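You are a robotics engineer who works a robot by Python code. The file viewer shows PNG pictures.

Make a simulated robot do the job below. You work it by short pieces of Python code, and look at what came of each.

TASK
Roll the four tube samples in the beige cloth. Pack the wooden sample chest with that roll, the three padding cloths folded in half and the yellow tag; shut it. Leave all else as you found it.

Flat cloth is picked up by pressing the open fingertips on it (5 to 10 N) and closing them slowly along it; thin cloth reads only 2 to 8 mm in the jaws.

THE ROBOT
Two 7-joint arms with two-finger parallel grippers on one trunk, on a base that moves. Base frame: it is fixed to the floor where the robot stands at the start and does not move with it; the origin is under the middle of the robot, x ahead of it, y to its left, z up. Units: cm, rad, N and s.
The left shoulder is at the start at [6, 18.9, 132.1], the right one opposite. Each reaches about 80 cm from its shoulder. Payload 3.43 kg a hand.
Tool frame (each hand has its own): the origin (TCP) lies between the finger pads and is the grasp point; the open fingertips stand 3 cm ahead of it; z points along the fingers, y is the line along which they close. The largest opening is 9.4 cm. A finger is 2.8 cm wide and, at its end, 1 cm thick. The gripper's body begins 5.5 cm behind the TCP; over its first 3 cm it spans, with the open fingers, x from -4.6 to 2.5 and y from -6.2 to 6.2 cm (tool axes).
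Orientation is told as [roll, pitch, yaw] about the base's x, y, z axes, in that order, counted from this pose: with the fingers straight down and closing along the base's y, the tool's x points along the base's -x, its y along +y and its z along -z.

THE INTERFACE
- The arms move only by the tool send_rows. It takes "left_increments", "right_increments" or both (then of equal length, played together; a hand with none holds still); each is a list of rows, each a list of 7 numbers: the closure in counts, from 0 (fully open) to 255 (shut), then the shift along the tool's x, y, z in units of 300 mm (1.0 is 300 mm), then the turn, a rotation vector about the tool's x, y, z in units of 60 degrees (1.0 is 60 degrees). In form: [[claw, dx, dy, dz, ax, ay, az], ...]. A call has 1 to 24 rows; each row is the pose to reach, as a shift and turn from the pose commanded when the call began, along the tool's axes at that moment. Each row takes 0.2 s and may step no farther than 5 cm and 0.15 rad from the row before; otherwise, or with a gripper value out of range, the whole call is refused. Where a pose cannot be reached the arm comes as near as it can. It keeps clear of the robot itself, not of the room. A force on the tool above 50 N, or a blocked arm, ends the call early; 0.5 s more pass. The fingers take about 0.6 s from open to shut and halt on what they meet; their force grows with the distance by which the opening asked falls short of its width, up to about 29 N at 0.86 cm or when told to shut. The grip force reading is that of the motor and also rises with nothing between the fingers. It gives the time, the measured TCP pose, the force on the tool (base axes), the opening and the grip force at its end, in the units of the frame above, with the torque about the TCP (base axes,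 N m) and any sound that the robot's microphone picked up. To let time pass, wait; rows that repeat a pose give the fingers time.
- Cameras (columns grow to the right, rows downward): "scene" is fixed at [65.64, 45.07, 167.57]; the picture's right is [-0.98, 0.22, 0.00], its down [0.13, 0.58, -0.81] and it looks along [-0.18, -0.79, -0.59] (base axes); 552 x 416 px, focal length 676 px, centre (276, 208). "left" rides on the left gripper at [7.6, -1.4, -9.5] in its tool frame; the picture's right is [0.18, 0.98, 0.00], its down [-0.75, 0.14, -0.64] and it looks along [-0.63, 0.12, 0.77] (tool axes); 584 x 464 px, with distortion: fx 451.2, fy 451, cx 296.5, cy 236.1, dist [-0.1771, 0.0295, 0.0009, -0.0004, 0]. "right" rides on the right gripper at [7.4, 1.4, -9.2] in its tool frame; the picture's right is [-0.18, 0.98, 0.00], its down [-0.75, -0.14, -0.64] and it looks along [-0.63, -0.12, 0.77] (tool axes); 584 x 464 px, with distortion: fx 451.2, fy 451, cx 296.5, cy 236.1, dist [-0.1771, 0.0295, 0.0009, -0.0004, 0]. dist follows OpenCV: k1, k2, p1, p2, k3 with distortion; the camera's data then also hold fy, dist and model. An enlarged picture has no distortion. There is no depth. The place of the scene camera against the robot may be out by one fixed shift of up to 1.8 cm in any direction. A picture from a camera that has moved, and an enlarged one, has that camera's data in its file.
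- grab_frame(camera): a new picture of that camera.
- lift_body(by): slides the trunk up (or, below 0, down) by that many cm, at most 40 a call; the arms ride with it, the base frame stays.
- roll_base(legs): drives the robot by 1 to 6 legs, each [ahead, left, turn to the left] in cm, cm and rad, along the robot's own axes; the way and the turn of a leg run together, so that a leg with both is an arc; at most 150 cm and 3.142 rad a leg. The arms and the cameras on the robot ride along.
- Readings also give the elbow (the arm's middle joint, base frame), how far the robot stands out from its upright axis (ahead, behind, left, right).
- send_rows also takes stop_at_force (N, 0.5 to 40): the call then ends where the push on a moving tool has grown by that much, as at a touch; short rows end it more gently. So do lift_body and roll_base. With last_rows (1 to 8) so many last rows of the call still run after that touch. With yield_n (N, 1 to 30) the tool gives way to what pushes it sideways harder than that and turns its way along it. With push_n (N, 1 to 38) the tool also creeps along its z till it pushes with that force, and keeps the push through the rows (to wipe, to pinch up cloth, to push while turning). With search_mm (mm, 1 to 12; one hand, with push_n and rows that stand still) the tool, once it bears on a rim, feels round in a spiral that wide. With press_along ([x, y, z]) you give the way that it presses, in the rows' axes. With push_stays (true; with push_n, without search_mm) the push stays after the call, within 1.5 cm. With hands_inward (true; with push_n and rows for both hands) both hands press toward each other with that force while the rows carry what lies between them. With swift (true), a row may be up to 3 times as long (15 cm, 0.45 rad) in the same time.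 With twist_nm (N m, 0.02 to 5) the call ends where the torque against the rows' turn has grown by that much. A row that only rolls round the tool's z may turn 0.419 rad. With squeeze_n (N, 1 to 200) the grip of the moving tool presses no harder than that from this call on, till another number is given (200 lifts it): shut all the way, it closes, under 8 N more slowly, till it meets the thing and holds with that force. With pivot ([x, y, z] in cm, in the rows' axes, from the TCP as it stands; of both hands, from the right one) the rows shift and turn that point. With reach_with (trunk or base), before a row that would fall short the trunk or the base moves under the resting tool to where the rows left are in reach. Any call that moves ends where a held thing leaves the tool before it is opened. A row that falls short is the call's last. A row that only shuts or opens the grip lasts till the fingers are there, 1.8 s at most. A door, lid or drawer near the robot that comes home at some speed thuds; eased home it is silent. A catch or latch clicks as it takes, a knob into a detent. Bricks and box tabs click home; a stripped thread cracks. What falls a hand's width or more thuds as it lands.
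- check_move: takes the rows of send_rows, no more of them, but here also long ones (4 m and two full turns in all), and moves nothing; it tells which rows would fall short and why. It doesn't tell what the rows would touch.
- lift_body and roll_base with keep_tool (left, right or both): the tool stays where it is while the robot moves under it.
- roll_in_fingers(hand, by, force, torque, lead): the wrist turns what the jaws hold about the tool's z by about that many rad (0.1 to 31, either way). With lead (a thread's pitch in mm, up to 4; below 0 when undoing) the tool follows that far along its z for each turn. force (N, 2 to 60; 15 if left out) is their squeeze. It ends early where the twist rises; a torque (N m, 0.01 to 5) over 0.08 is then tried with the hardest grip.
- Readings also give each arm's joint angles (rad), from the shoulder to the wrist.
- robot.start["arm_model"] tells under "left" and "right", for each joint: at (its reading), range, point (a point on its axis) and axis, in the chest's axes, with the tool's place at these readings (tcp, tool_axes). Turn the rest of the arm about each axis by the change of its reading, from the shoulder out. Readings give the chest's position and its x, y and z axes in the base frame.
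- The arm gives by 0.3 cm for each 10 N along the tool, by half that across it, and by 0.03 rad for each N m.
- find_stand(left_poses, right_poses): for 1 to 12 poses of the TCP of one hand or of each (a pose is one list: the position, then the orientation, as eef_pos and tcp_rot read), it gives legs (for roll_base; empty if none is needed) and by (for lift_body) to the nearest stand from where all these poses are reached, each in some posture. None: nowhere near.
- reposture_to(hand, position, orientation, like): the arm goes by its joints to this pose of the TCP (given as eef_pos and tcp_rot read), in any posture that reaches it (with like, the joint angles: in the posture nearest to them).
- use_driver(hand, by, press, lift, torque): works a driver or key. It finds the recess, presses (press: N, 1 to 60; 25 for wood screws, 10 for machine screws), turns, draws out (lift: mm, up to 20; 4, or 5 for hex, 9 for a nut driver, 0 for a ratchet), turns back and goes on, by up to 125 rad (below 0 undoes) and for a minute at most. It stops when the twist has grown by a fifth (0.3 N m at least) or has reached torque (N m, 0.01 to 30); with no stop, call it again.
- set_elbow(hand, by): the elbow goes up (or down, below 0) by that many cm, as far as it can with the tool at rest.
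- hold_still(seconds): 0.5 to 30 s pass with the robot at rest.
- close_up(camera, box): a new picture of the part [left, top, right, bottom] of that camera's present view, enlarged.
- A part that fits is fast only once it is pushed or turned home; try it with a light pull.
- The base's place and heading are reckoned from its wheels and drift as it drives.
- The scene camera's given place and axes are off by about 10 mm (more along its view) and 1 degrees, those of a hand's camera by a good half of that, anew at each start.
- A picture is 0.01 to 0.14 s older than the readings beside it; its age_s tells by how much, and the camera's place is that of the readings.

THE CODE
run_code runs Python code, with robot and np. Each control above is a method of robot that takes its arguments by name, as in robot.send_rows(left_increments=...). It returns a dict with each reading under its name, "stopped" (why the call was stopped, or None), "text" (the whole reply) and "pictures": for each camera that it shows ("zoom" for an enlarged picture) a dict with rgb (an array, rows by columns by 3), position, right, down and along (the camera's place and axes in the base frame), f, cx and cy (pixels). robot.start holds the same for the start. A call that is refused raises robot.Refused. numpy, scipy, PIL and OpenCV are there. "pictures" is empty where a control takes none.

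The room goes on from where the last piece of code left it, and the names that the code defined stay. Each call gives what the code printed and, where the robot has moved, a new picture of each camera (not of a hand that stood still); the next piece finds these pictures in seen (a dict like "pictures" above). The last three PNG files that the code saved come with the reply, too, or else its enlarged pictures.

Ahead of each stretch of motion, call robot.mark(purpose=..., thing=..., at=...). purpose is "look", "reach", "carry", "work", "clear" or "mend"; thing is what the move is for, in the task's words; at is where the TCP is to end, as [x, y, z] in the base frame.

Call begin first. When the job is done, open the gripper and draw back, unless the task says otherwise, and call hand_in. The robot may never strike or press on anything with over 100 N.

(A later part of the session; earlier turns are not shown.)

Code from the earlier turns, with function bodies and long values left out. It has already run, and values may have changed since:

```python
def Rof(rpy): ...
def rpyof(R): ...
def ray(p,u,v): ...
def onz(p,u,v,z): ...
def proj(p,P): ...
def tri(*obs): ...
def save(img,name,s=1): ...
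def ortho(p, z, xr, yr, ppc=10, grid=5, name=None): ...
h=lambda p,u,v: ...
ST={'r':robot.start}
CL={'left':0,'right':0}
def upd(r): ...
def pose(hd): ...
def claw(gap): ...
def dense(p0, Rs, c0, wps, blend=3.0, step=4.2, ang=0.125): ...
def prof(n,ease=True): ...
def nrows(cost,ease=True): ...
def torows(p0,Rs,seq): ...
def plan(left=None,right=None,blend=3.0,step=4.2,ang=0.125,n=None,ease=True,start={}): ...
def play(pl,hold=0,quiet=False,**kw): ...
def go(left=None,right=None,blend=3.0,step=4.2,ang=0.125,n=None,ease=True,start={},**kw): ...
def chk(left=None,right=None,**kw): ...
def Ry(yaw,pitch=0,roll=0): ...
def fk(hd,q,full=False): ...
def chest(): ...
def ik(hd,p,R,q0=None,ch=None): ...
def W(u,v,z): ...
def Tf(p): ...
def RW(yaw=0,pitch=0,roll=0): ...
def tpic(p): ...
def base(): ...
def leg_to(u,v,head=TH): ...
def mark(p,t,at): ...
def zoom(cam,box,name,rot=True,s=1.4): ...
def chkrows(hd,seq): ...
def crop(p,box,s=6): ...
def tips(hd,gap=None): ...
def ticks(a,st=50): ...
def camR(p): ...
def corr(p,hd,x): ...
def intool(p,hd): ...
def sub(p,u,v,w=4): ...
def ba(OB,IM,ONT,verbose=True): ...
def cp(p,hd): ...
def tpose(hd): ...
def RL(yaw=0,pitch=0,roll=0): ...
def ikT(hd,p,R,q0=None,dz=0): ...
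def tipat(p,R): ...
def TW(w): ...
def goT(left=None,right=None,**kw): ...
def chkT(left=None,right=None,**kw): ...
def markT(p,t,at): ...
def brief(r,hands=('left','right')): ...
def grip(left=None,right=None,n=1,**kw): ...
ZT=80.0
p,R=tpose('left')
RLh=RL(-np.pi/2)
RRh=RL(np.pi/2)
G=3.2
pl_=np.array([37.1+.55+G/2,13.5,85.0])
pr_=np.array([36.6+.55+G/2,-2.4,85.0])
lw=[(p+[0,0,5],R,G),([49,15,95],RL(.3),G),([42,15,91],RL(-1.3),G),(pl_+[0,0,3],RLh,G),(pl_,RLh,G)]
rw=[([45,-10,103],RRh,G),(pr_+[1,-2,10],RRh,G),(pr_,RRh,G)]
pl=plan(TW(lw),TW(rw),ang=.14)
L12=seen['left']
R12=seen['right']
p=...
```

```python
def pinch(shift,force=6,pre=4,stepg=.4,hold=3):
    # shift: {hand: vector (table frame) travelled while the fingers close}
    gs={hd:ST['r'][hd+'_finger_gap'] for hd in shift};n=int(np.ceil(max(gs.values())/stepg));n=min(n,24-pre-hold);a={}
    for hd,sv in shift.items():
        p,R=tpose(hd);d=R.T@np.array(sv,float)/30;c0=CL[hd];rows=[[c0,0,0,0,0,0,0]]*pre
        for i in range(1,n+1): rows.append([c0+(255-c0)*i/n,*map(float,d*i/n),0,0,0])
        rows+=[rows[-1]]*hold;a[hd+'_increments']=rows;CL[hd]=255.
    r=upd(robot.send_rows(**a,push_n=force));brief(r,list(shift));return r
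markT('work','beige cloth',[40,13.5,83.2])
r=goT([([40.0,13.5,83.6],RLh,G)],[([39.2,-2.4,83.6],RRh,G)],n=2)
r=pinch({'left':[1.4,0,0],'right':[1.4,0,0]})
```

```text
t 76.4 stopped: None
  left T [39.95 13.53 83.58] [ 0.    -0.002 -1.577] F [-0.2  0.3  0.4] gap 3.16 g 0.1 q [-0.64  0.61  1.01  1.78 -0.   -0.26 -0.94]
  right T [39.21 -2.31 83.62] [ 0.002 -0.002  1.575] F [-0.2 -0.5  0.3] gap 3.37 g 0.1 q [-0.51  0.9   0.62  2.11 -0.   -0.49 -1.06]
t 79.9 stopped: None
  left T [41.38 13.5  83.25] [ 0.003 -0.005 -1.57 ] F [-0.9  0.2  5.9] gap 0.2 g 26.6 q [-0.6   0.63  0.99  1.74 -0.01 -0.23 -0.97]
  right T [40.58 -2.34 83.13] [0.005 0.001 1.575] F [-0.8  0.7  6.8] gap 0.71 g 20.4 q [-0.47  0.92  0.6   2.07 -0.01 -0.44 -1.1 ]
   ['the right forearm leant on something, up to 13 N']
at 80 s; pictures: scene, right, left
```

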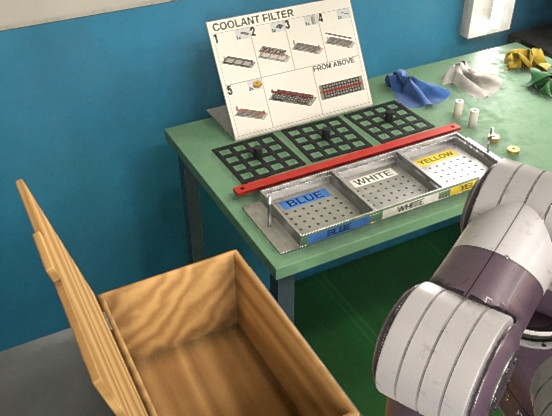

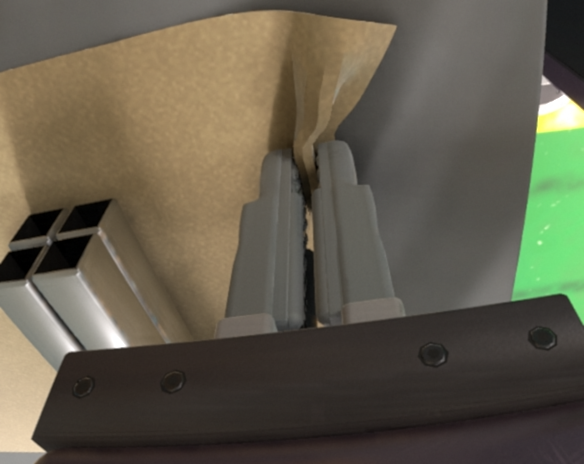

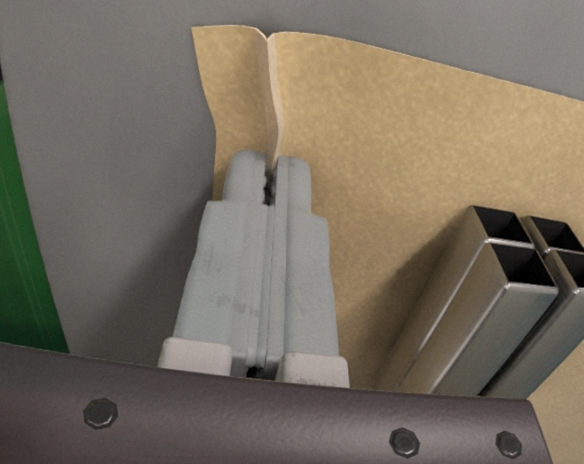

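```python
def links(hd,q=None,dz=0):
    c,A=chest();q=ST['r'][hd+'_joint angles'] if q is None else q
    P,R,pts=fk(hd,q,True);return np.array([Tf(A@x+c+[0,0,dz]) for x in list(pts[1:6])+[P]])
def armsep(ql=None,qr=None):
    def samp(Lk): return np.concatenate([np.linspace(Lk[i],Lk[i+1],12) for i in range(len(Lk)-1)])
    a=samp(links('left',ql));b=samp(links('right',qr));D=np.linalg.norm(a[:,None]-b[None],axis=2);i,j=np.unravel_index(D.argmin(),D.shape);return round(D.min(),1),a[i].round(0),b[j].round(0)
print(links('left').round(1));print(links('right').round(1));print(armsep())
print('hover before',armsep([-0.65,0.55,1.03,1.81,-0.01,-0.24,-0.91],[-0.52,0.9,0.56,2.19,0.01,-0.52,-1.05]))
print(ST['r']['text'])
zoom('right',[240,0,420,200],'a.png',rot=False,s=1.3);zoom('left',[170,10,350,210],'b.png',rot=False,s=1.3);
```

```text
[[ 22.6  26.3 122.4]
 [ 30.3  21.  135.2]
 [ 43.3  12.2 131. ]
 [ 44.6  11.4 121.8]
 [ 41.2  13.6 103.9]
 [ 41.3  13.5  83.4]]
[[ 22.7 -11.5 122.4]
 [ 33.9  -5.8 132.1]
 [ 48.2   1.5 129.6]
 [ 47.6   1.3 120.3]
 [ 40.6  -2.3 103.7]
 [ 40.5  -2.3  83.2]]
(np.float64(10.6), array([ 45.,  11., 122.]), array([ 48.,   1., 122.]))
hover before (np.float64(9.5), array([ 43.,  11., 123.]), array([ 47.,   2., 123.]))
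clock: 79.9
left_eef_pos: [36.45, 23.79, 83.25]
left_tcp_rot: [0.003, -0.005, -1.307]
left_contact_force: [-0.9, 0.0, 5.9]
left_mean force: [-0.9, -0.19, 6.27]
left_wrist_torque: [0.01, -0.04, -0.01]
left_finger_gap: 0.2
left_finger_force: 26.6
left_joint angles: [-0.597, 0.63, 0.991, 1.742, -0.007, -0.229, -0.969]
left_elbow: [38.68, 22.99, 131.02]
right_eef_pos: [39.79, 8.29, 83.13]
right_tcp_rot: [0.005, 0.001, 1.838]
right_contact_force: [-1.0, 0.5, 6.8]
right_mean force: [-0.65, 0.22, 5.51]
right_wrist_torque: [0.0, 0.0, 0.0]
right_finger_gap: 0.71
right_finger_force: 20.4
right_joint angles: [-0.471, 0.915, 0.597, 2.073, -0.007, -0.438, -1.096]
right_elbow: [46.12, 13.99, 129.58]
left joints allow a turn about the tool's z of: [1.92, -6.283]
right joints allow a turn about the tool's z of: [4.014, -1.92]
the right forearm leant on something, up to 13 N
trunk travel left (down, up): [-80.0, 19.0]
robot x, y, heading: [14.28, 11.38, 0.264]
stands out: [39.0, 26.0, 28.0, 28.0]
chest position: [14.27, 11.41, 122.38]
chest axes: [[0.9653, 0.2613, -0.0005], [-0.2613, 0.9653, 0.0], [0.0005, 0.0002, 1.0]]
at 80 s; pictures: a.png, b.png
```

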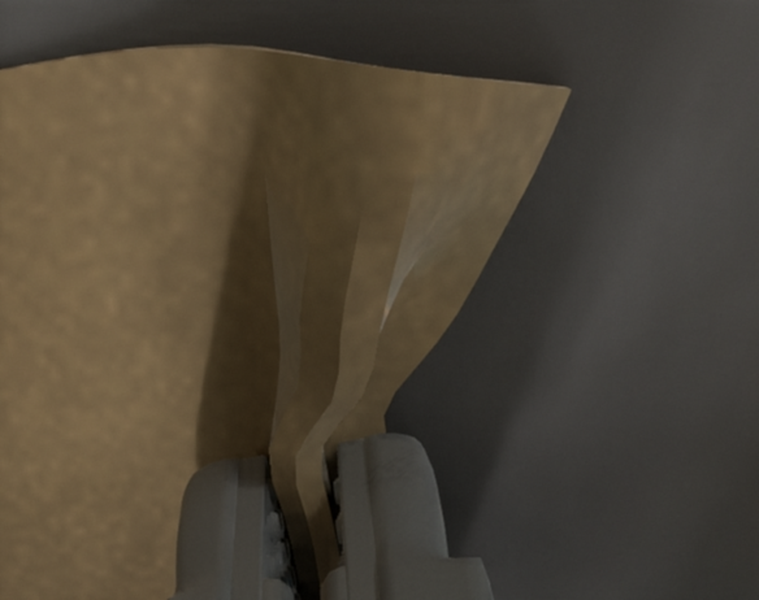

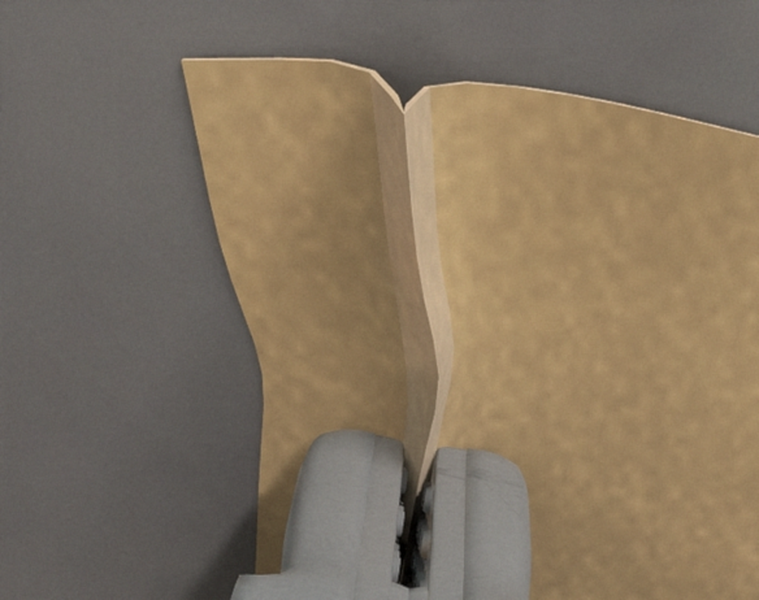

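```python
def arcpts(c,r,a0,a1,n): return [(c[0]+r*np.cos(a),c[1]+r*np.sin(a)) for a in np.linspace(a0,a1,n)]
path=arcpts((48.5,80.3),6.6,np.radians(165),np.radians(90),5)+arcpts((48.5,84.3),2.7,np.radians(60),np.radians(20),2)
print(np.round(path,1))
lw=[([u,13.5,z+3],RLh,0) for u,z in path];rw=[([u-.7,-2.4,z+2.9],RRh,0) for u,z in path]
markT('work','beige cloth',lw[-1][0])
r=goT(lw,rw,step=1.3,blend=.5);print(armsep())
```

```text
[[42.1 82. ]
 [43.  84. ]
 [44.5 85.5]
 [46.4 86.5]
 [48.5 86.9]
 [49.8 86.6]
 [51.  85.2]]
t 83.4 stopped: None
  left T [51.04 13.4  88.14] [-0.002  0.005 -1.572] F [-0.6 -0.   0.2] gap 0.2 g 26.3 q [-0.43  0.87  0.32  1.96  0.25 -0.02 -1.39]
  right T [50.36 -2.47 87.96] [0.    0.004 1.566] F [-0.2 -0.   0.1] gap 0.71 g 20.4 q [-0.32  0.74  0.56  1.89  0.07 -0.05 -1.31]
(np.float64(15.2), array([ 51.,  13., 127.]), array([ 51.,  -2., 127.]))
at 83 s; pictures: scene, right, left
```

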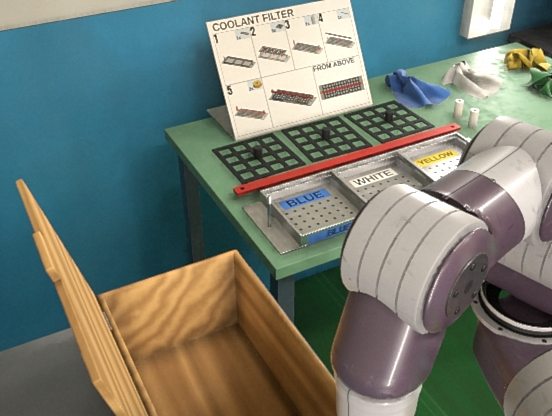

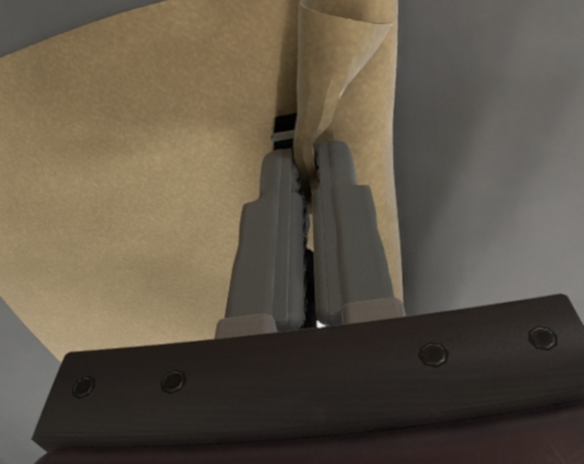

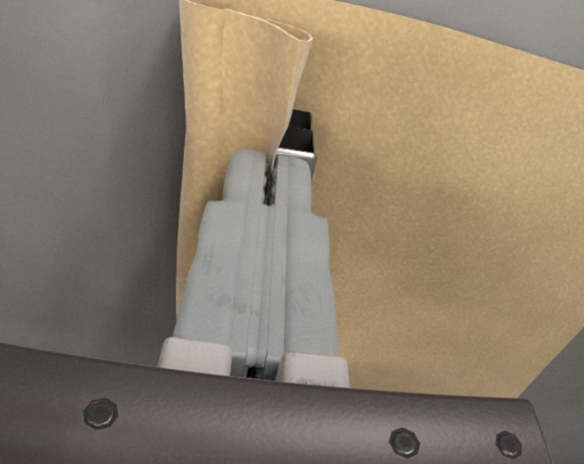

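```python
zoom('right',[240,0,430,190],'a.png',rot=False,s=1.3);zoom('left',[160,0,350,190],'b.png',rot=False,s=1.3);
c=cp(seen['left'],'left');print([onz(c,u,v,82.2).round(1) for u,v in [(184,120),(178,300)]],onz(c,316,153,84.3))
c=cp(seen['right'],'right');print([onz(c,u,v,82.2).round(1) for u,v in [(395,120),(403,290)]],onz(c,271,133,82.2))
```

```text
[array([47.9, 14.1, 82.2]), array([47.9,  4.2, 82.2])] [52.668 14.706 84.3  ]
[array([46.8, -2.7, 82.2]), array([46.8,  7.2, 82.2])] [51.666 -2.989 82.2  ]
at 83 s; pictures: a.png, b.png
```

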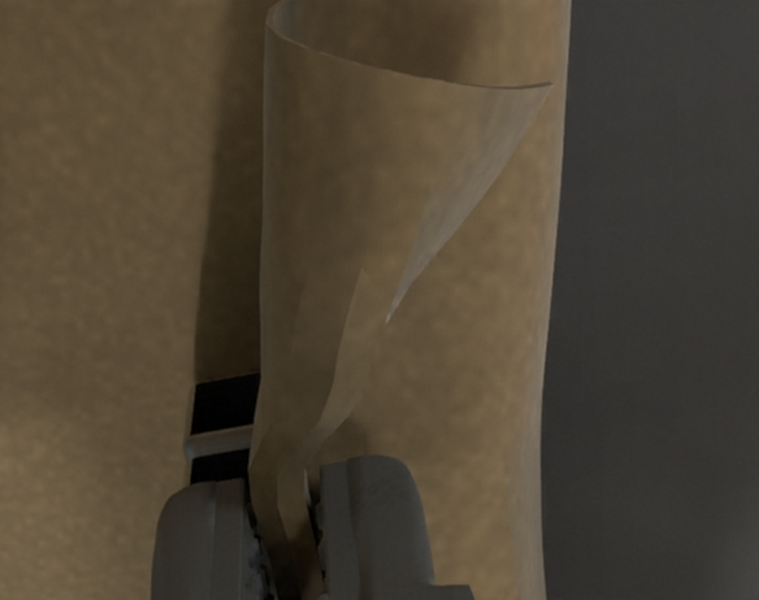

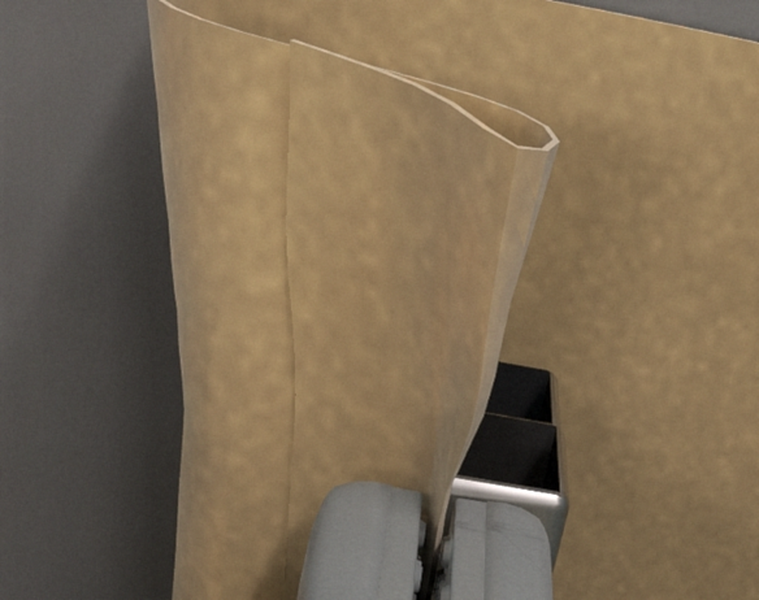

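```python
r=goT([([51.6,13.5,88.0],RLh,0)],[([50.9,-2.4,87.9],RRh,0)],n=1,quiet=True)
r=goT([([51.9,13.5,88.2],RLh,5)],[([51.2,-2.4,88.1],RRh,5)],n=4,ease=False)
```

```text
t 85.5 stopped: None
  left T [51.87 13.52 88.13] [-0.003  0.    -1.572] F [-0.1  0.   0. ] gap 5.0 g 0.1 q [-0.41  0.88  0.32  1.94  0.23  0.   -1.4 ]
  right T [51.17 -2.37 88.11] [ 0.005 -0.002  1.569] F [-0.1  0.1  0.4] gap 5.03 g 0.0 q [-0.31  0.75  0.55  1.87 -0.08 -0.02 -1.17]
at 86 s; pictures: scene, right, left
```

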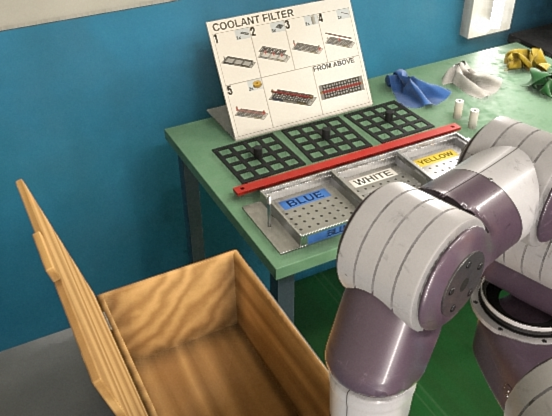

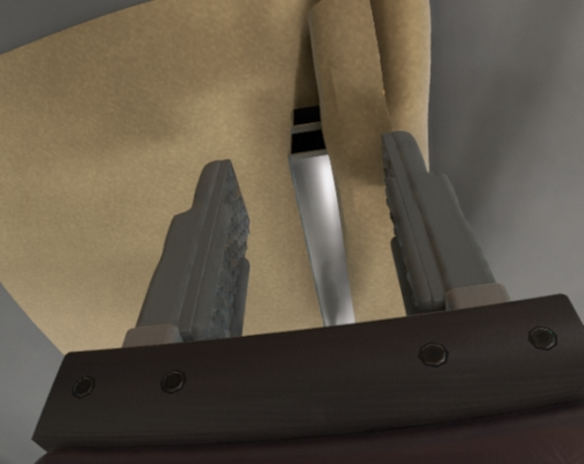

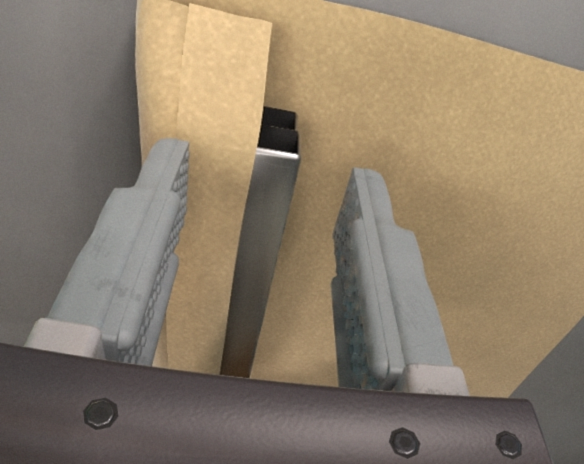

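```python
zoom('right',[270,0,460,190],'a.png',rot=False,s=1.3);zoom('left',[125,0,315,190],'b.png',rot=False,s=1.3);
c=cp(seen['left'],'left');print([onz(c,u,v,84.8).round(1) for u,v in [(189,5),(180,135),(167,360),(271,22),(220,370)]],onz(c,299,155,84.3))
c=cp(seen['right'],'right');print([onz(c,u,v,84.8).round(1) for u,v in [(371,2),(387,125),(309,10),(354,320)]])
```

```text
[array([49.2, 18.9, 84.8]), array([49.2, 15. , 84.8]), array([48.7,  2.7, 84.8]), array([51.4, 18.8, 84.8]), array([51.3,  2.5, 84.8])] [52.963 14.641 84.3  ]
[array([48.3, -7.7, 84.8]), array([48.2, -3.7, 84.8]), array([50.1, -7.8, 84.8]), array([50.4,  6.3, 84.8])]
at 86 s; pictures: a.png, b.png
```

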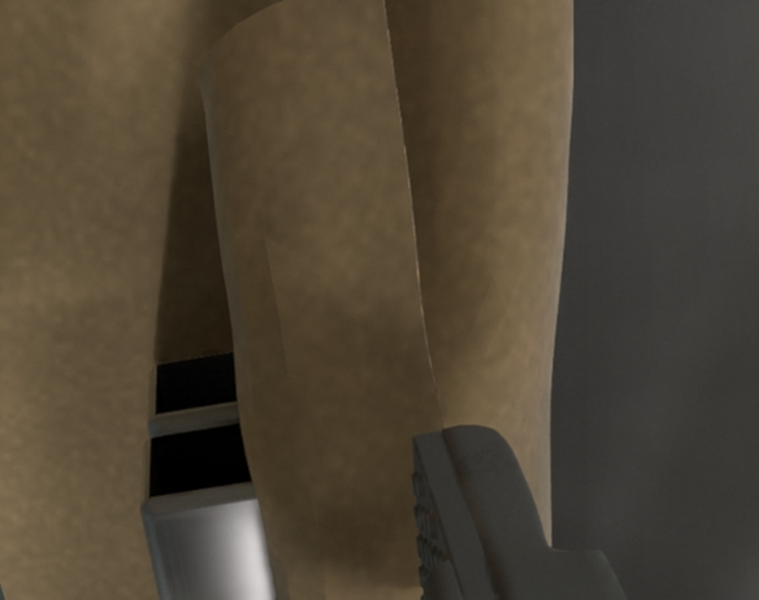

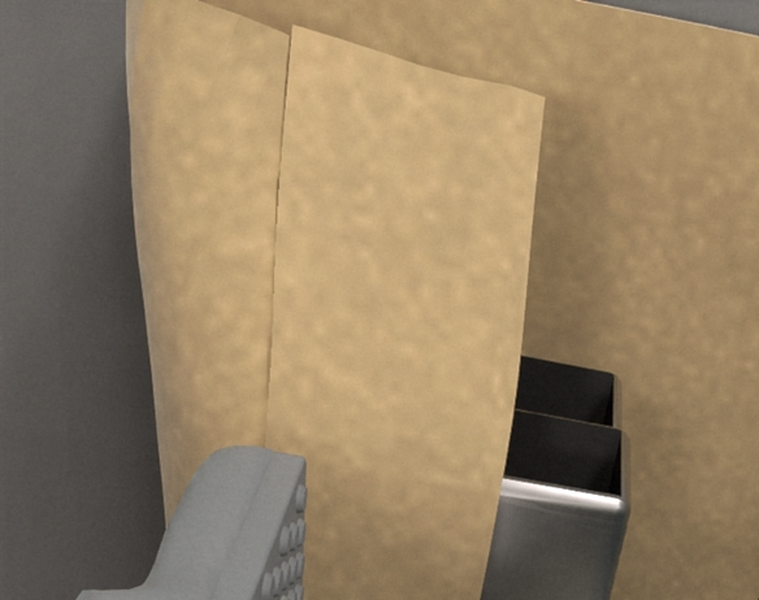

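```python
r=goT([([51.7,13.5,88.0],RLh,6.6)],[([51.0,-2.4,87.9],RRh,6.6)],n=2,ease=False)
zoom('right',[270,0,460,190],'a.png',rot=False,s=1.0);zoom('left',[125,0,315,190],'b.png',rot=False,s=1.0);
```

```text
t 86.4 stopped: None
  left T [51.75 13.51 88.03] [-0.003  0.    -1.572] F [-0.   0.2 -0.2] gap 6.6 g 0.1 q [-0.41  0.87  0.34  1.93  0.23  0.   -1.39]
  right T [51.05 -2.43 87.89] [ 0.    -0.002  1.57 ] F [0.1 0.2 0. ] gap 6.63 g 0.0 q [-0.31  0.74  0.58  1.85 -0.03 -0.03 -1.22]
at 86 s; pictures: scene, right, left, a.png, b.png
```

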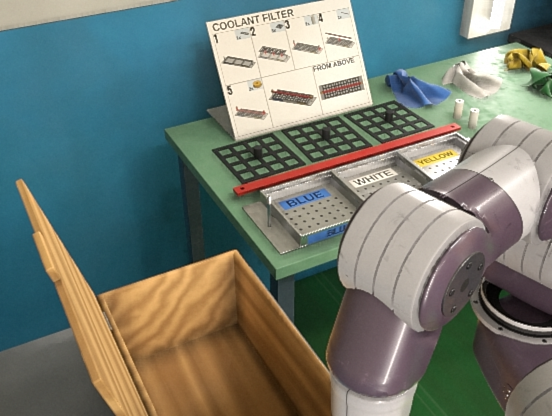

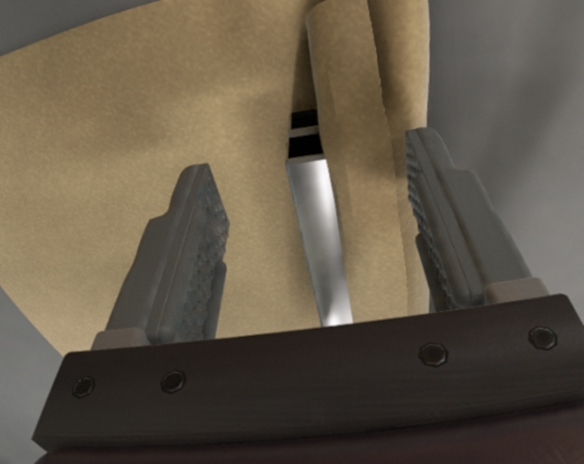

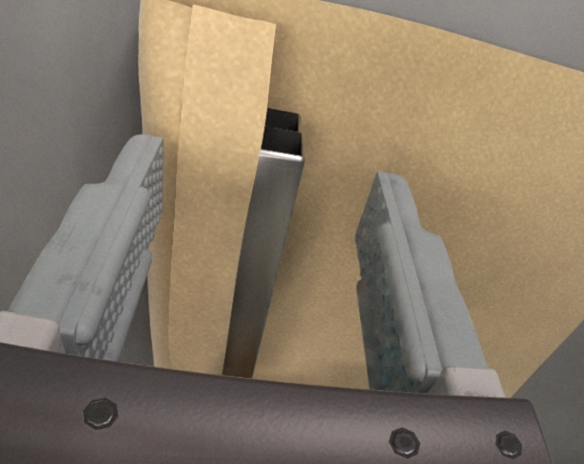

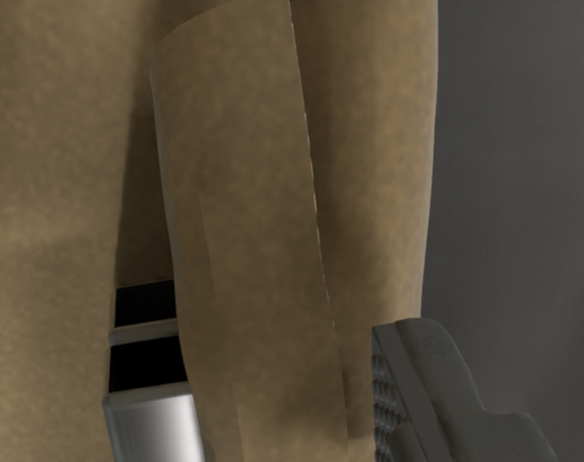

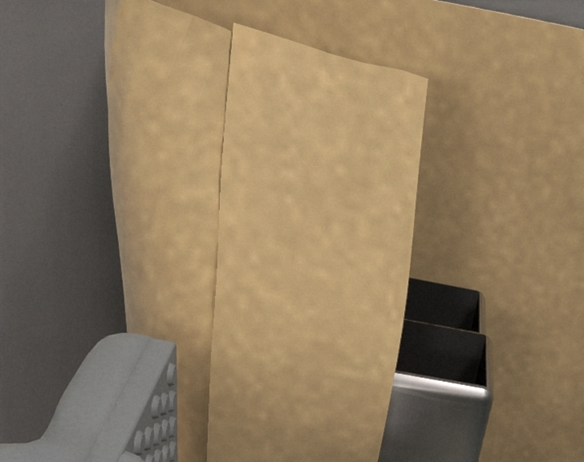

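```python
lw=[([52.2,13.5,87.7],RLh,6.6),([57.0,13.5,87.7],RLh,6.6),([58.6,13.5,87.2],RLh,6.6)]
rw=[([51.5,-2.4,87.6],RRh,6.6),([56.3,-2.4,87.6],RRh,6.6),([57.9,-2.4,87.1],RRh,6.6)]
markT('work','beige cloth',lw[-1][0])
r=goT(lw,rw,step=1.0,blend=.3)
```

```text
t 88.8 stopped: None
  left T [58.61 13.5  87.24] [ 0.003 -0.002 -1.573] F [-0.2  0.4  0.2] gap 6.6 g 0.0 q [-0.34  1.02  0.2   1.74  0.    0.17 -1.24]
  right T [57.82 -2.37 87.14] [0.    0.004 1.569] F [-0.2  0.1  0.3] gap 6.63 g 0.0 q [-0.26  0.88  0.44  1.66 -0.03  0.15 -1.28]
at 89 s; pictures: scene, right, left
```

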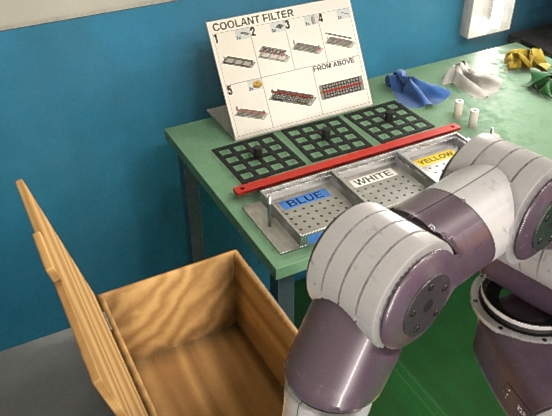

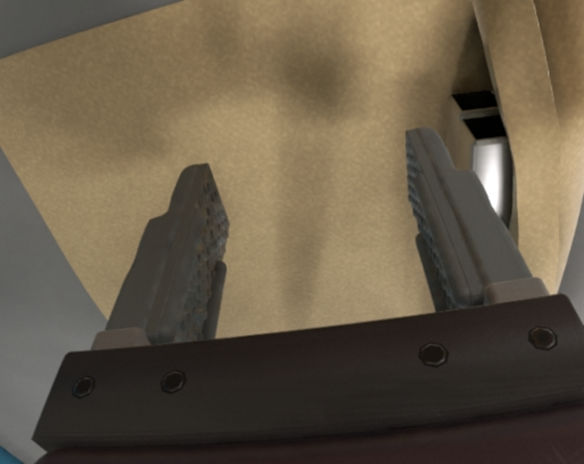

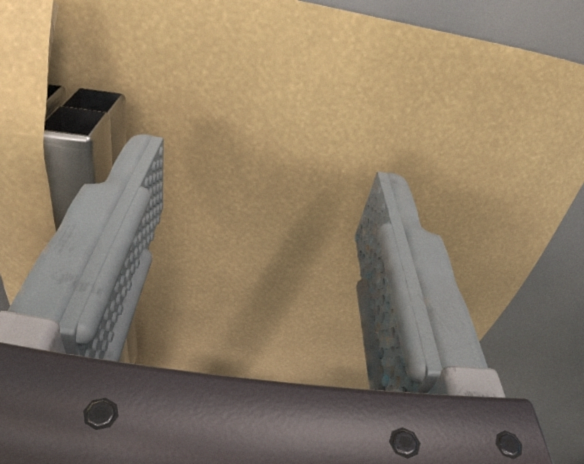

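```python
markT('mend','beige cloth',[55.5,13.5,87.5])
lw=[([57.6,13.5,88.9],RLh,6.6),([53.6,13.5,88.9],RLh,6.6),([53.2,13.5,87.8],RLh,6.6)]
rw=[([56.8,-2.4,88.8],RRh,6.6),([52.7,-2.4,88.8],RRh,6.6),([52.3,-2.4,87.7],RRh,6.6)]
r=goT(lw,rw,step=2,blend=.5)
def pushmove(shift,force,pre=3,n=8,**kw):
    a={}
    for hd,sv in shift.items():
        p,R=tpose(hd);d=R.T@np.array(sv,float)/30
        a[hd+'_increments']=[[CL[hd],0,0,0,0,0,0]]*pre+[[CL[hd],*map(float,d*i/n),0,0,0] for i in range(1,n+1)]
    r=upd(robot.send_rows(**a,push_n=force,**kw));brief(r,list(shift));return r
r=pushmove({'left':[2.2,0,0],'right':[2.2,0,0]},2,pre=4,n=7)
zoom('right',[220,0,460,190],'a.png',rot=False,s=1.0);zoom('left',[100,0,340,190],'b.png',rot=False,s=1.0);
```

```text
t 90.2 stopped: None
  left T [53.17 13.54 87.75] [ 0.002 -0.002 -1.563] F [0.  0.1 0.4] gap 6.6 g 0.0 q [-0.4   0.92  0.28  1.91  0.03  0.02 -1.2 ]
  right T [52.37 -2.45 87.76] [0.    0.    1.578] F [-0.1  0.   0.2] gap 6.63 g 0.1 q [-0.3   0.74  0.59  1.8  -0.1   0.01 -1.17]
t 92.9 stopped: None
  left T [55.37 13.49 87.5 ] [ 0.    -0.002 -1.563] F [-1.1  0.4  2.5] gap 6.63 g 0.6 q [-0.37  0.96  0.26  1.84  0.02  0.09 -1.22]
  right T [54.53 -2.46 87.19] [0.    0.004 1.576] F [-0.5  0.1  1.6] gap 6.63 g 0.2 q [-0.28  0.8   0.55  1.73 -0.05  0.07 -1.24]
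at 93 s; pictures: scene, right, left, a.png, b.png
```

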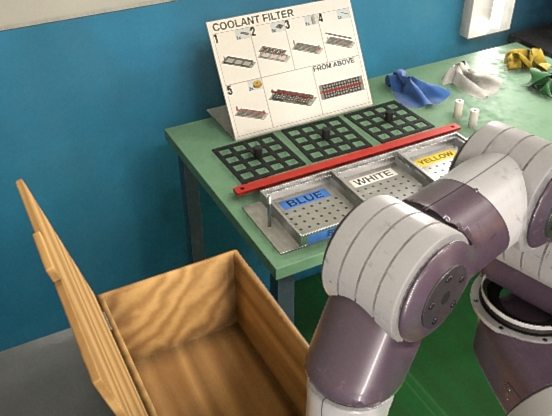

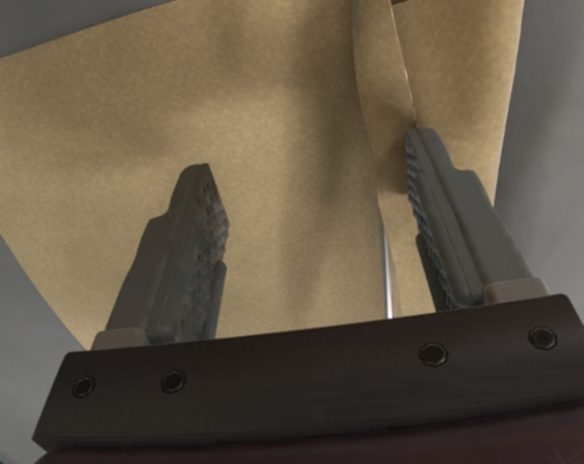

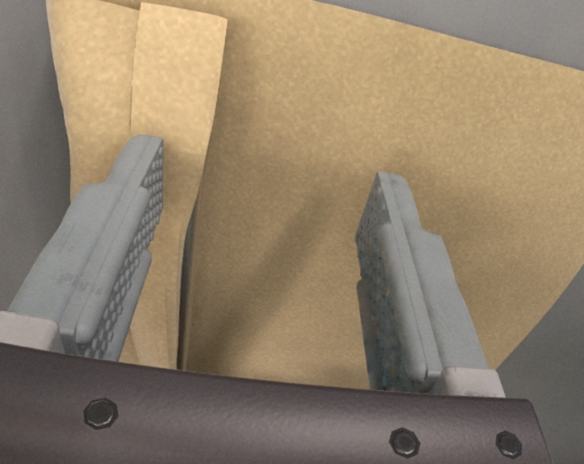

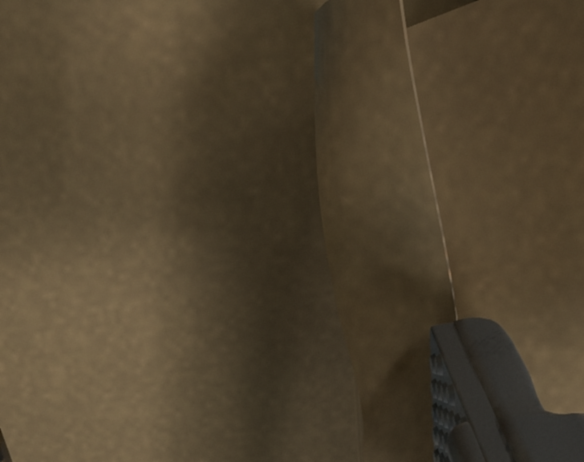

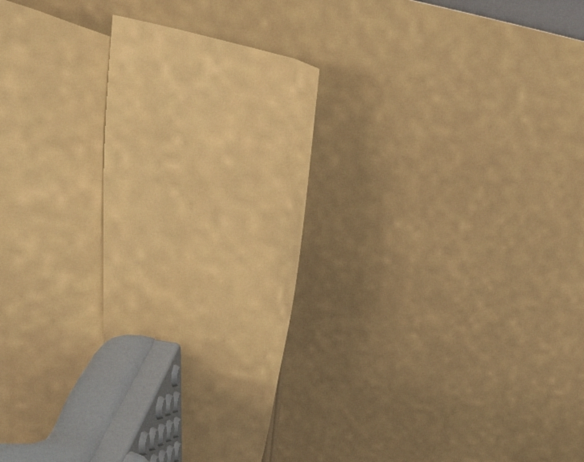

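```python
r=pushmove({'left':[2.2,0,0],'right':[2.2,0,0]},2,pre=0,n=7)
```

```text
t 95.2 stopped: None
  left T [57.56 13.51 87.48] [ 0.    -0.002 -1.565] F [-1.3  0.6  2.5] gap 6.63 g 0.4 q [-0.35  0.99  0.23  1.77  0.01  0.15 -1.23]
  right T [56.62 -2.43 87.14] [0.    0.004 1.576] F [-0.4  0.   1. ] gap 6.63 g 0.3 q [-0.26  0.84  0.51  1.66 -0.03  0.13 -1.29]
at 95 s; pictures: scene, right, left
```

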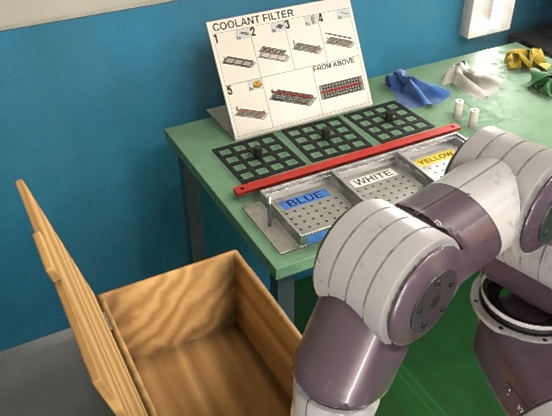

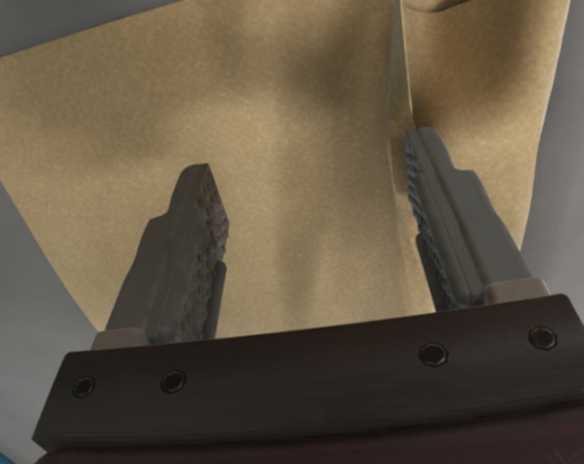

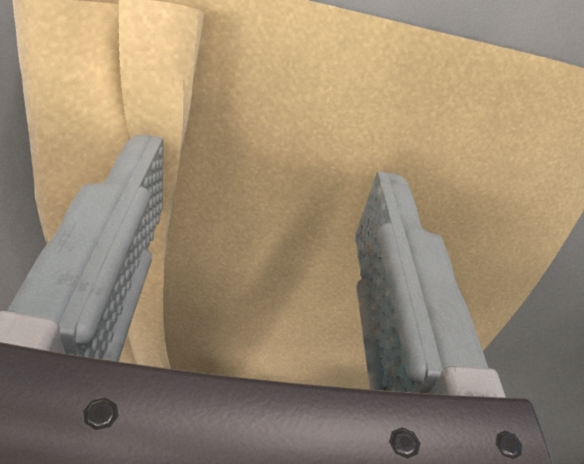

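```python
c=cp(seen['left'],'left');print('far edge',[onz(c,u,v,80.2).round(1) for u,v in [(583,200),(485,345)]],'near fold',[onz(c,u,v,82.2).round(1) for u,v in [(14,2),(35,200)]],'tail',[onz(c,u,v,84.3).round(1) for u,v in [(120,2),(128,135),(204,14),(165,300)]])
c=cp(seen['right'],'right');print('far edge',[onz(c,u,v,80.2).round(1) for u,v in [(1,183),(98,331)]],'near fold',[onz(c,u,v,82.2).round(1) for u,v in [(568,2),(522,250)]])
zoom('right',[340,0,580,190],'a.png',rot=False,s=1.3);zoom('left',[0,0,240,190],'b.png',rot=False,s=1.3);
```

```text
far edge [array([72.8, 13.2, 80.2]), array([73.1,  1.9, 80.2])] near fold [array([48.7, 17.9, 82.2]), array([48.3,  9.8, 82.2])] tail [array([53. , 18.7, 84.3]), array([53.2, 14.7, 84.3]), array([55.3, 18.7, 84.3]), array([54.4,  7.3, 84.3])]
far edge [array([71.9, -2.5, 80.2]), array([72.2,  9.1, 80.2])] near fold [array([46.9, -6.8, 82.2]), array([47.3,  4.6, 82.2])]
at 95 s; pictures: a.png, b.png
```

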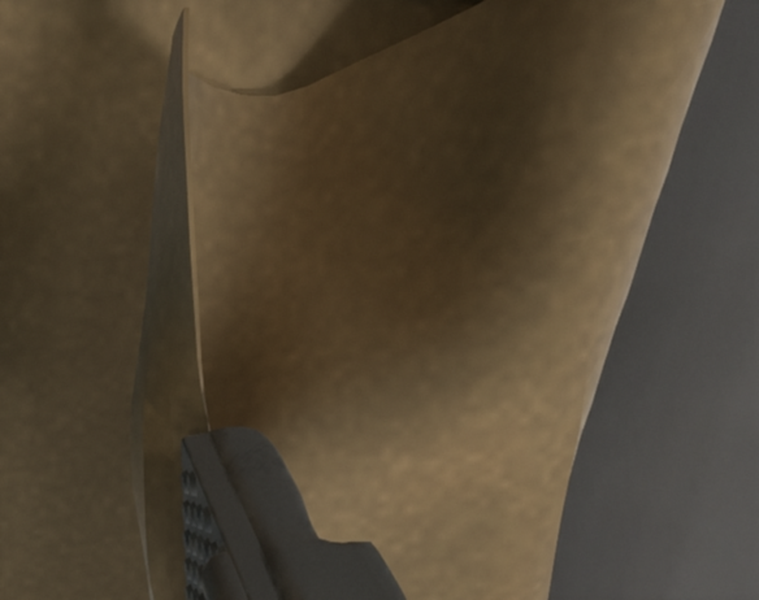

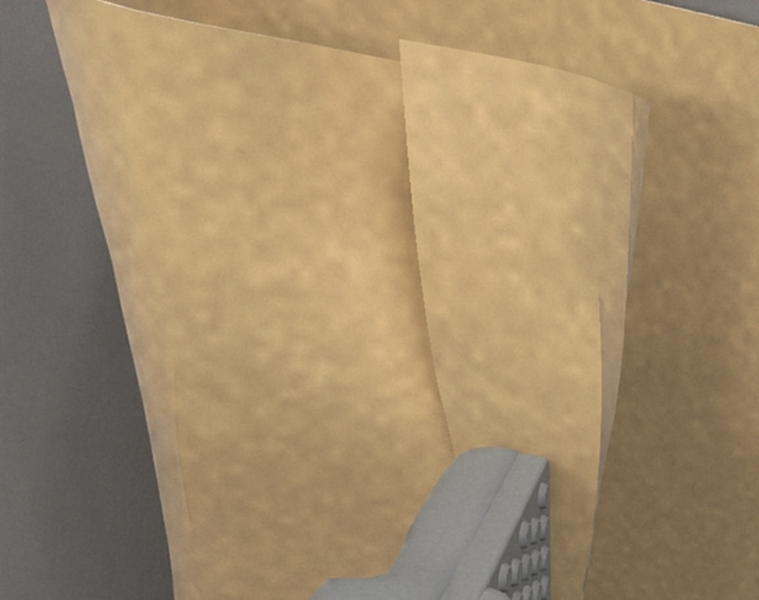

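```python
p,_=tpose('left');q,_=tpose('right')
lw=[(p+[0,0,2.6],RLh,6.6),([51.0,13.2,90.3],RLh,9),([50.8,13.2,84.2],RLh,9)]
rw=[(q+[0,0,2.9],RRh,6.6),([50.2,-1.4,90.2],RRh,9),([50.0,-1.4,84.1],RRh,9)]
markT('mend','tube samples in the beige cloth',lw[-1][0])
r=goT(lw,rw,step=2.2,blend=.8);print(armsep())
```

```text
t 97.6 stopped: None
  left T [50.81 13.19 84.12] [ 0.    -0.002 -1.574] F [-0.3  0.1  0.2] gap 8.91 g 0.1 q [-0.44  0.98  0.38  1.85 -0.02 -0.08 -1.12]
  right T [50.07 -1.46 84.08] [-0.    -0.009  1.568] F [0.  0.  0.2] gap 8.87 g 0.0 q [-0.35  0.61  1.03  1.46  0.29  0.03 -1.5 ]
(np.float64(14.6), array([51., 13., 84.]), array([50., -1., 84.]))
at 98 s; pictures: scene, right, left
```

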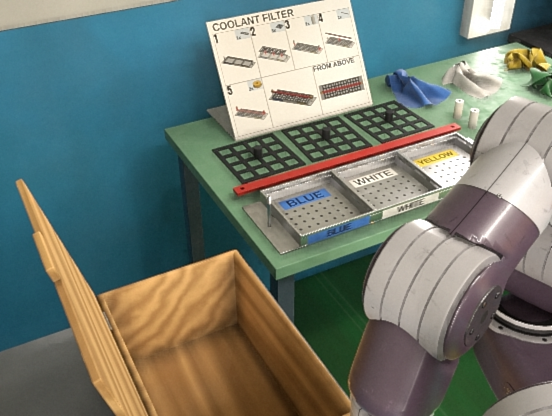

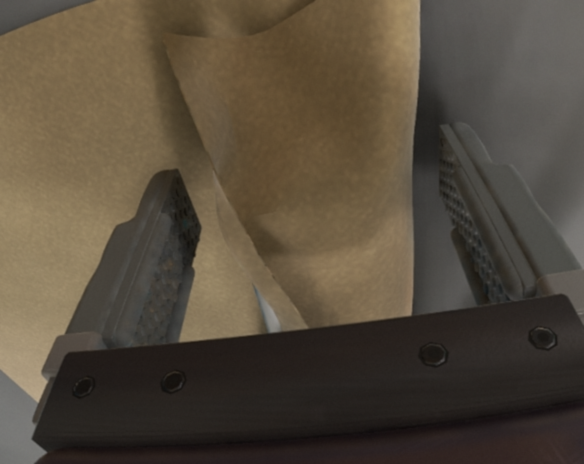

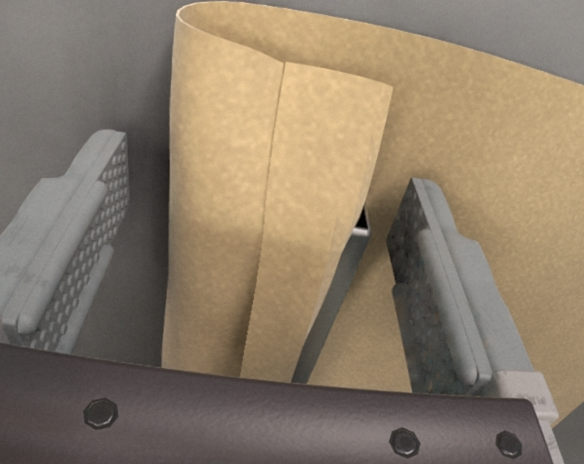

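```python
c=cp(seen['left'],'left');print([(z,onz(c,369,234,z).round(1),onz(c,307,381,z).round(1)) for z in (84.3,82.25)],onz(c,168,230,82.5).round(1))
c=cp(seen['right'],'right');print([(z,onz(c,255,290,z).round(1),onz(c,269,329,z).round(1)) for z in (84.1,82.1)],onz(c,413,200,82.5).round(1))
zoom('left',[270,150,450,390],'a.png',rot=False,s=1.3);zoom('right',[180,180,360,340],'b.png',rot=False,s=1.3);
```

```text
[(84.3, array([53.7, 14.6, 84.3]), array([53.4,  7.5, 84.3])), (82.25, array([54.4, 13. , 82.2]), array([54.1,  4.2, 82.2]))] [48.1 12.2 82.5]
[(84.1, array([52.3,  0.8, 84.1]), array([52.3,  3. , 84.1])), (82.1, array([53. ,  2.9, 82.1]), array([53. ,  5.5, 82.1]))] [46.6 -0.8 82.5]
at 98 s; pictures: a.png, b.png
```

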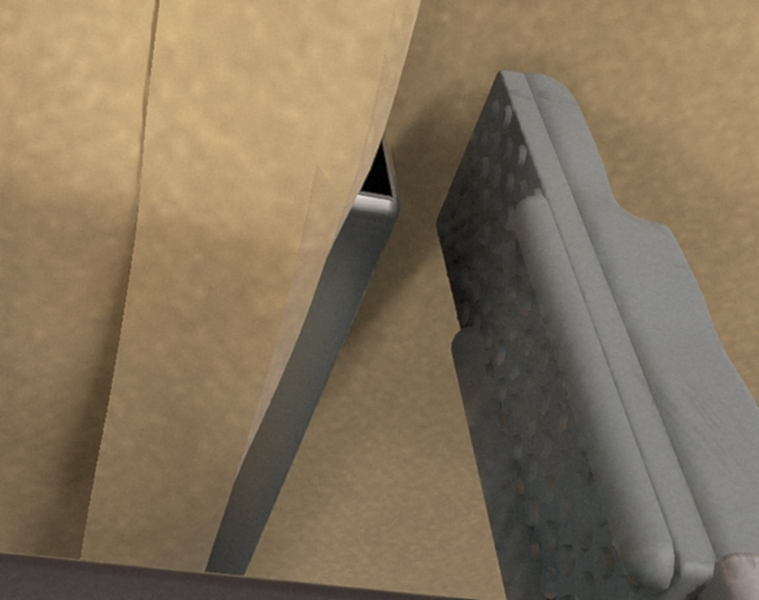

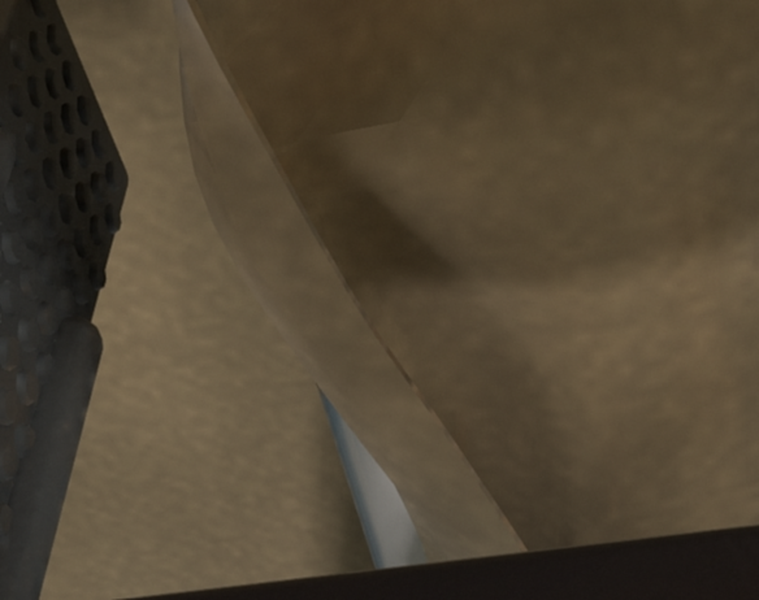

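```python
r=goT([([50.7,13.2,84.1],RLh,3.6)],[([49.9,-1.4,84.05],RRh,3.6)],n=8,ease=False,hold=2,squeeze_n=10)
```

```text
t 100.9 stopped: None
  left T [50.7  13.21 84.2 ] [-0.003  0.002 -1.568] F [-0.9 -0.3  2.1] gap 4.59 g 8.9 q [-0.44  0.98  0.39  1.85  0.   -0.07 -1.14]
  right T [49.99 -1.33 84.06] [-0.     0.002  1.575] F [1.9 1.  1.6] gap 4.59 g 8.2 q [-0.36  0.68  0.93  1.54  0.26 -0.01 -1.48]
at 101 s; pictures: scene, right, left
```

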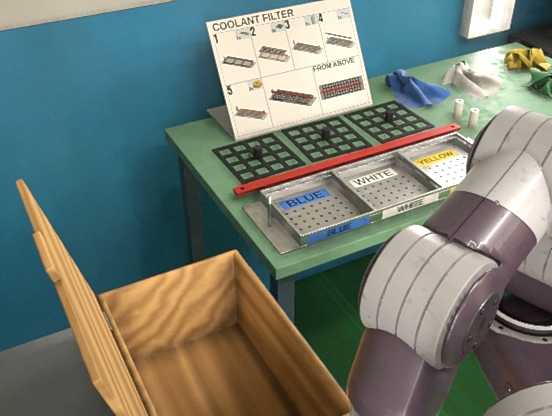

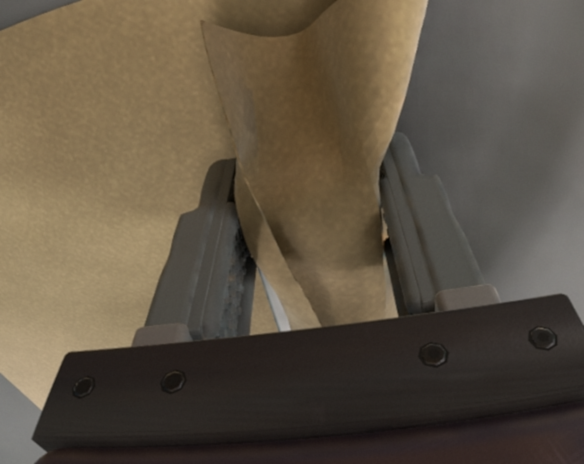

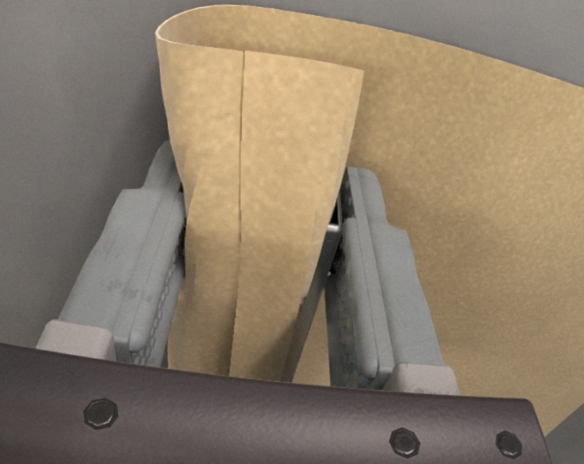

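```python
p,_=tpose('left');q,_=tpose('right');Rz=RL(0);G=3.2
r=grip(6.6,6.6)
pl_=np.array([71.4,15.2,85.2]);pr_=np.array([70.7,-4.2,85.2])
lw=[(p+[0,0,7],RLh,6.6),([62,15,93],RL(-.6),5),(pl_+[-1,0,4],Rz,G),(pl_,Rz,G)]
rw=[(q+[0,0,7],RRh,6.6),([61,-4,93],RL(.6),5),(pr_+[-1,0,4],Rz,G),(pr_,Rz,G)]
chkT(lw,rw,ang=.14)
markT('reach','beige cloth',pl_)
r=goT(lw,rw,ang=.14,blend=2);print(armsep())
```

```text
t 103.5 stopped: None
  left T [50.71 13.17 84.15] [-0.005  0.002 -1.572] F [-0.1  0.4  0.1] gap 6.6 g 0.0 q [-0.44  0.98  0.39  1.85  0.   -0.07 -1.14]
  right T [49.9  -1.4  83.99] [0.002 0.002 1.571] F [-0.2  0.1  0.2] gap 6.56 g 0.0 q [-0.36  0.67  0.94  1.54  0.27 -0.   -1.48]
16 every row is in reach
t 107.7 stopped: None
  left T [71.36 15.3  85.33] [-0.002 -0.003  0.002] F [-0.3  0.1  0. ] gap 3.2 g 0.1 q [-0.22  1.32  0.07  1.15  0.    0.59  0.22]
  right T [70.65 -4.12 85.3 ] [ 0.    -0.005  0.004] F [-0.3  0.1  0.3] gap 3.16 g 0.0 q [-0.15  1.27  0.13  1.21 -0.    0.53  0.15]
(np.float64(19.4), array([71., 15., 85.]), array([71., -4., 85.]))
at 108 s; pictures: scene, right, left
```

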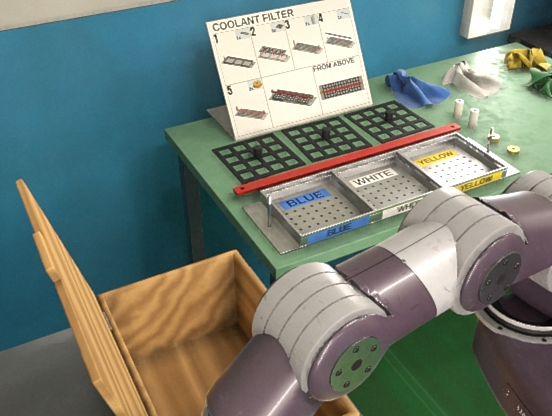

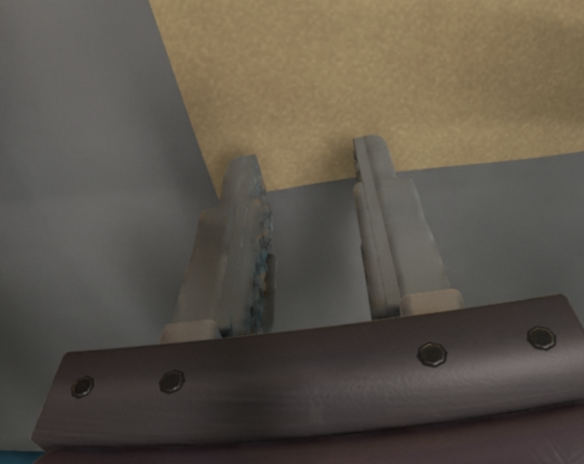

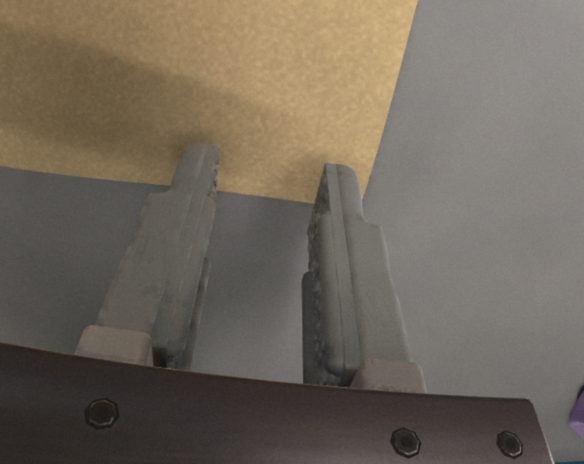

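```python
c=cp(seen['left'],'left');print([onz(c,u,v,80.2).round(2) for u,v in [(2,167),(220,191),(312,202),(362,200),(417,2)]])
c=cp(seen['right'],'right');print([onz(c,u,v,80.1).round(2) for u,v in [(582,151),(355,178),(270,192),(218,194),(150,2)]])
```

```text
[array([73.52,  4.97, 80.2 ]), array([73.2 , 13.78, 80.2 ]), array([73.05, 17.35, 80.2 ]), array([72.59, 19.24, 80.2 ]), array([65.14, 18.93, 80.2 ])]
[array([72.59,  7.3 , 80.1 ]), array([72.41, -2.45, 80.1 ]), array([72.47, -6.03, 80.1 ]), array([72.16, -8.21, 80.1 ]), array([64.18, -8.3 , 80.1 ])]
at 108 s; pictures: none, as the robot has not moved
```

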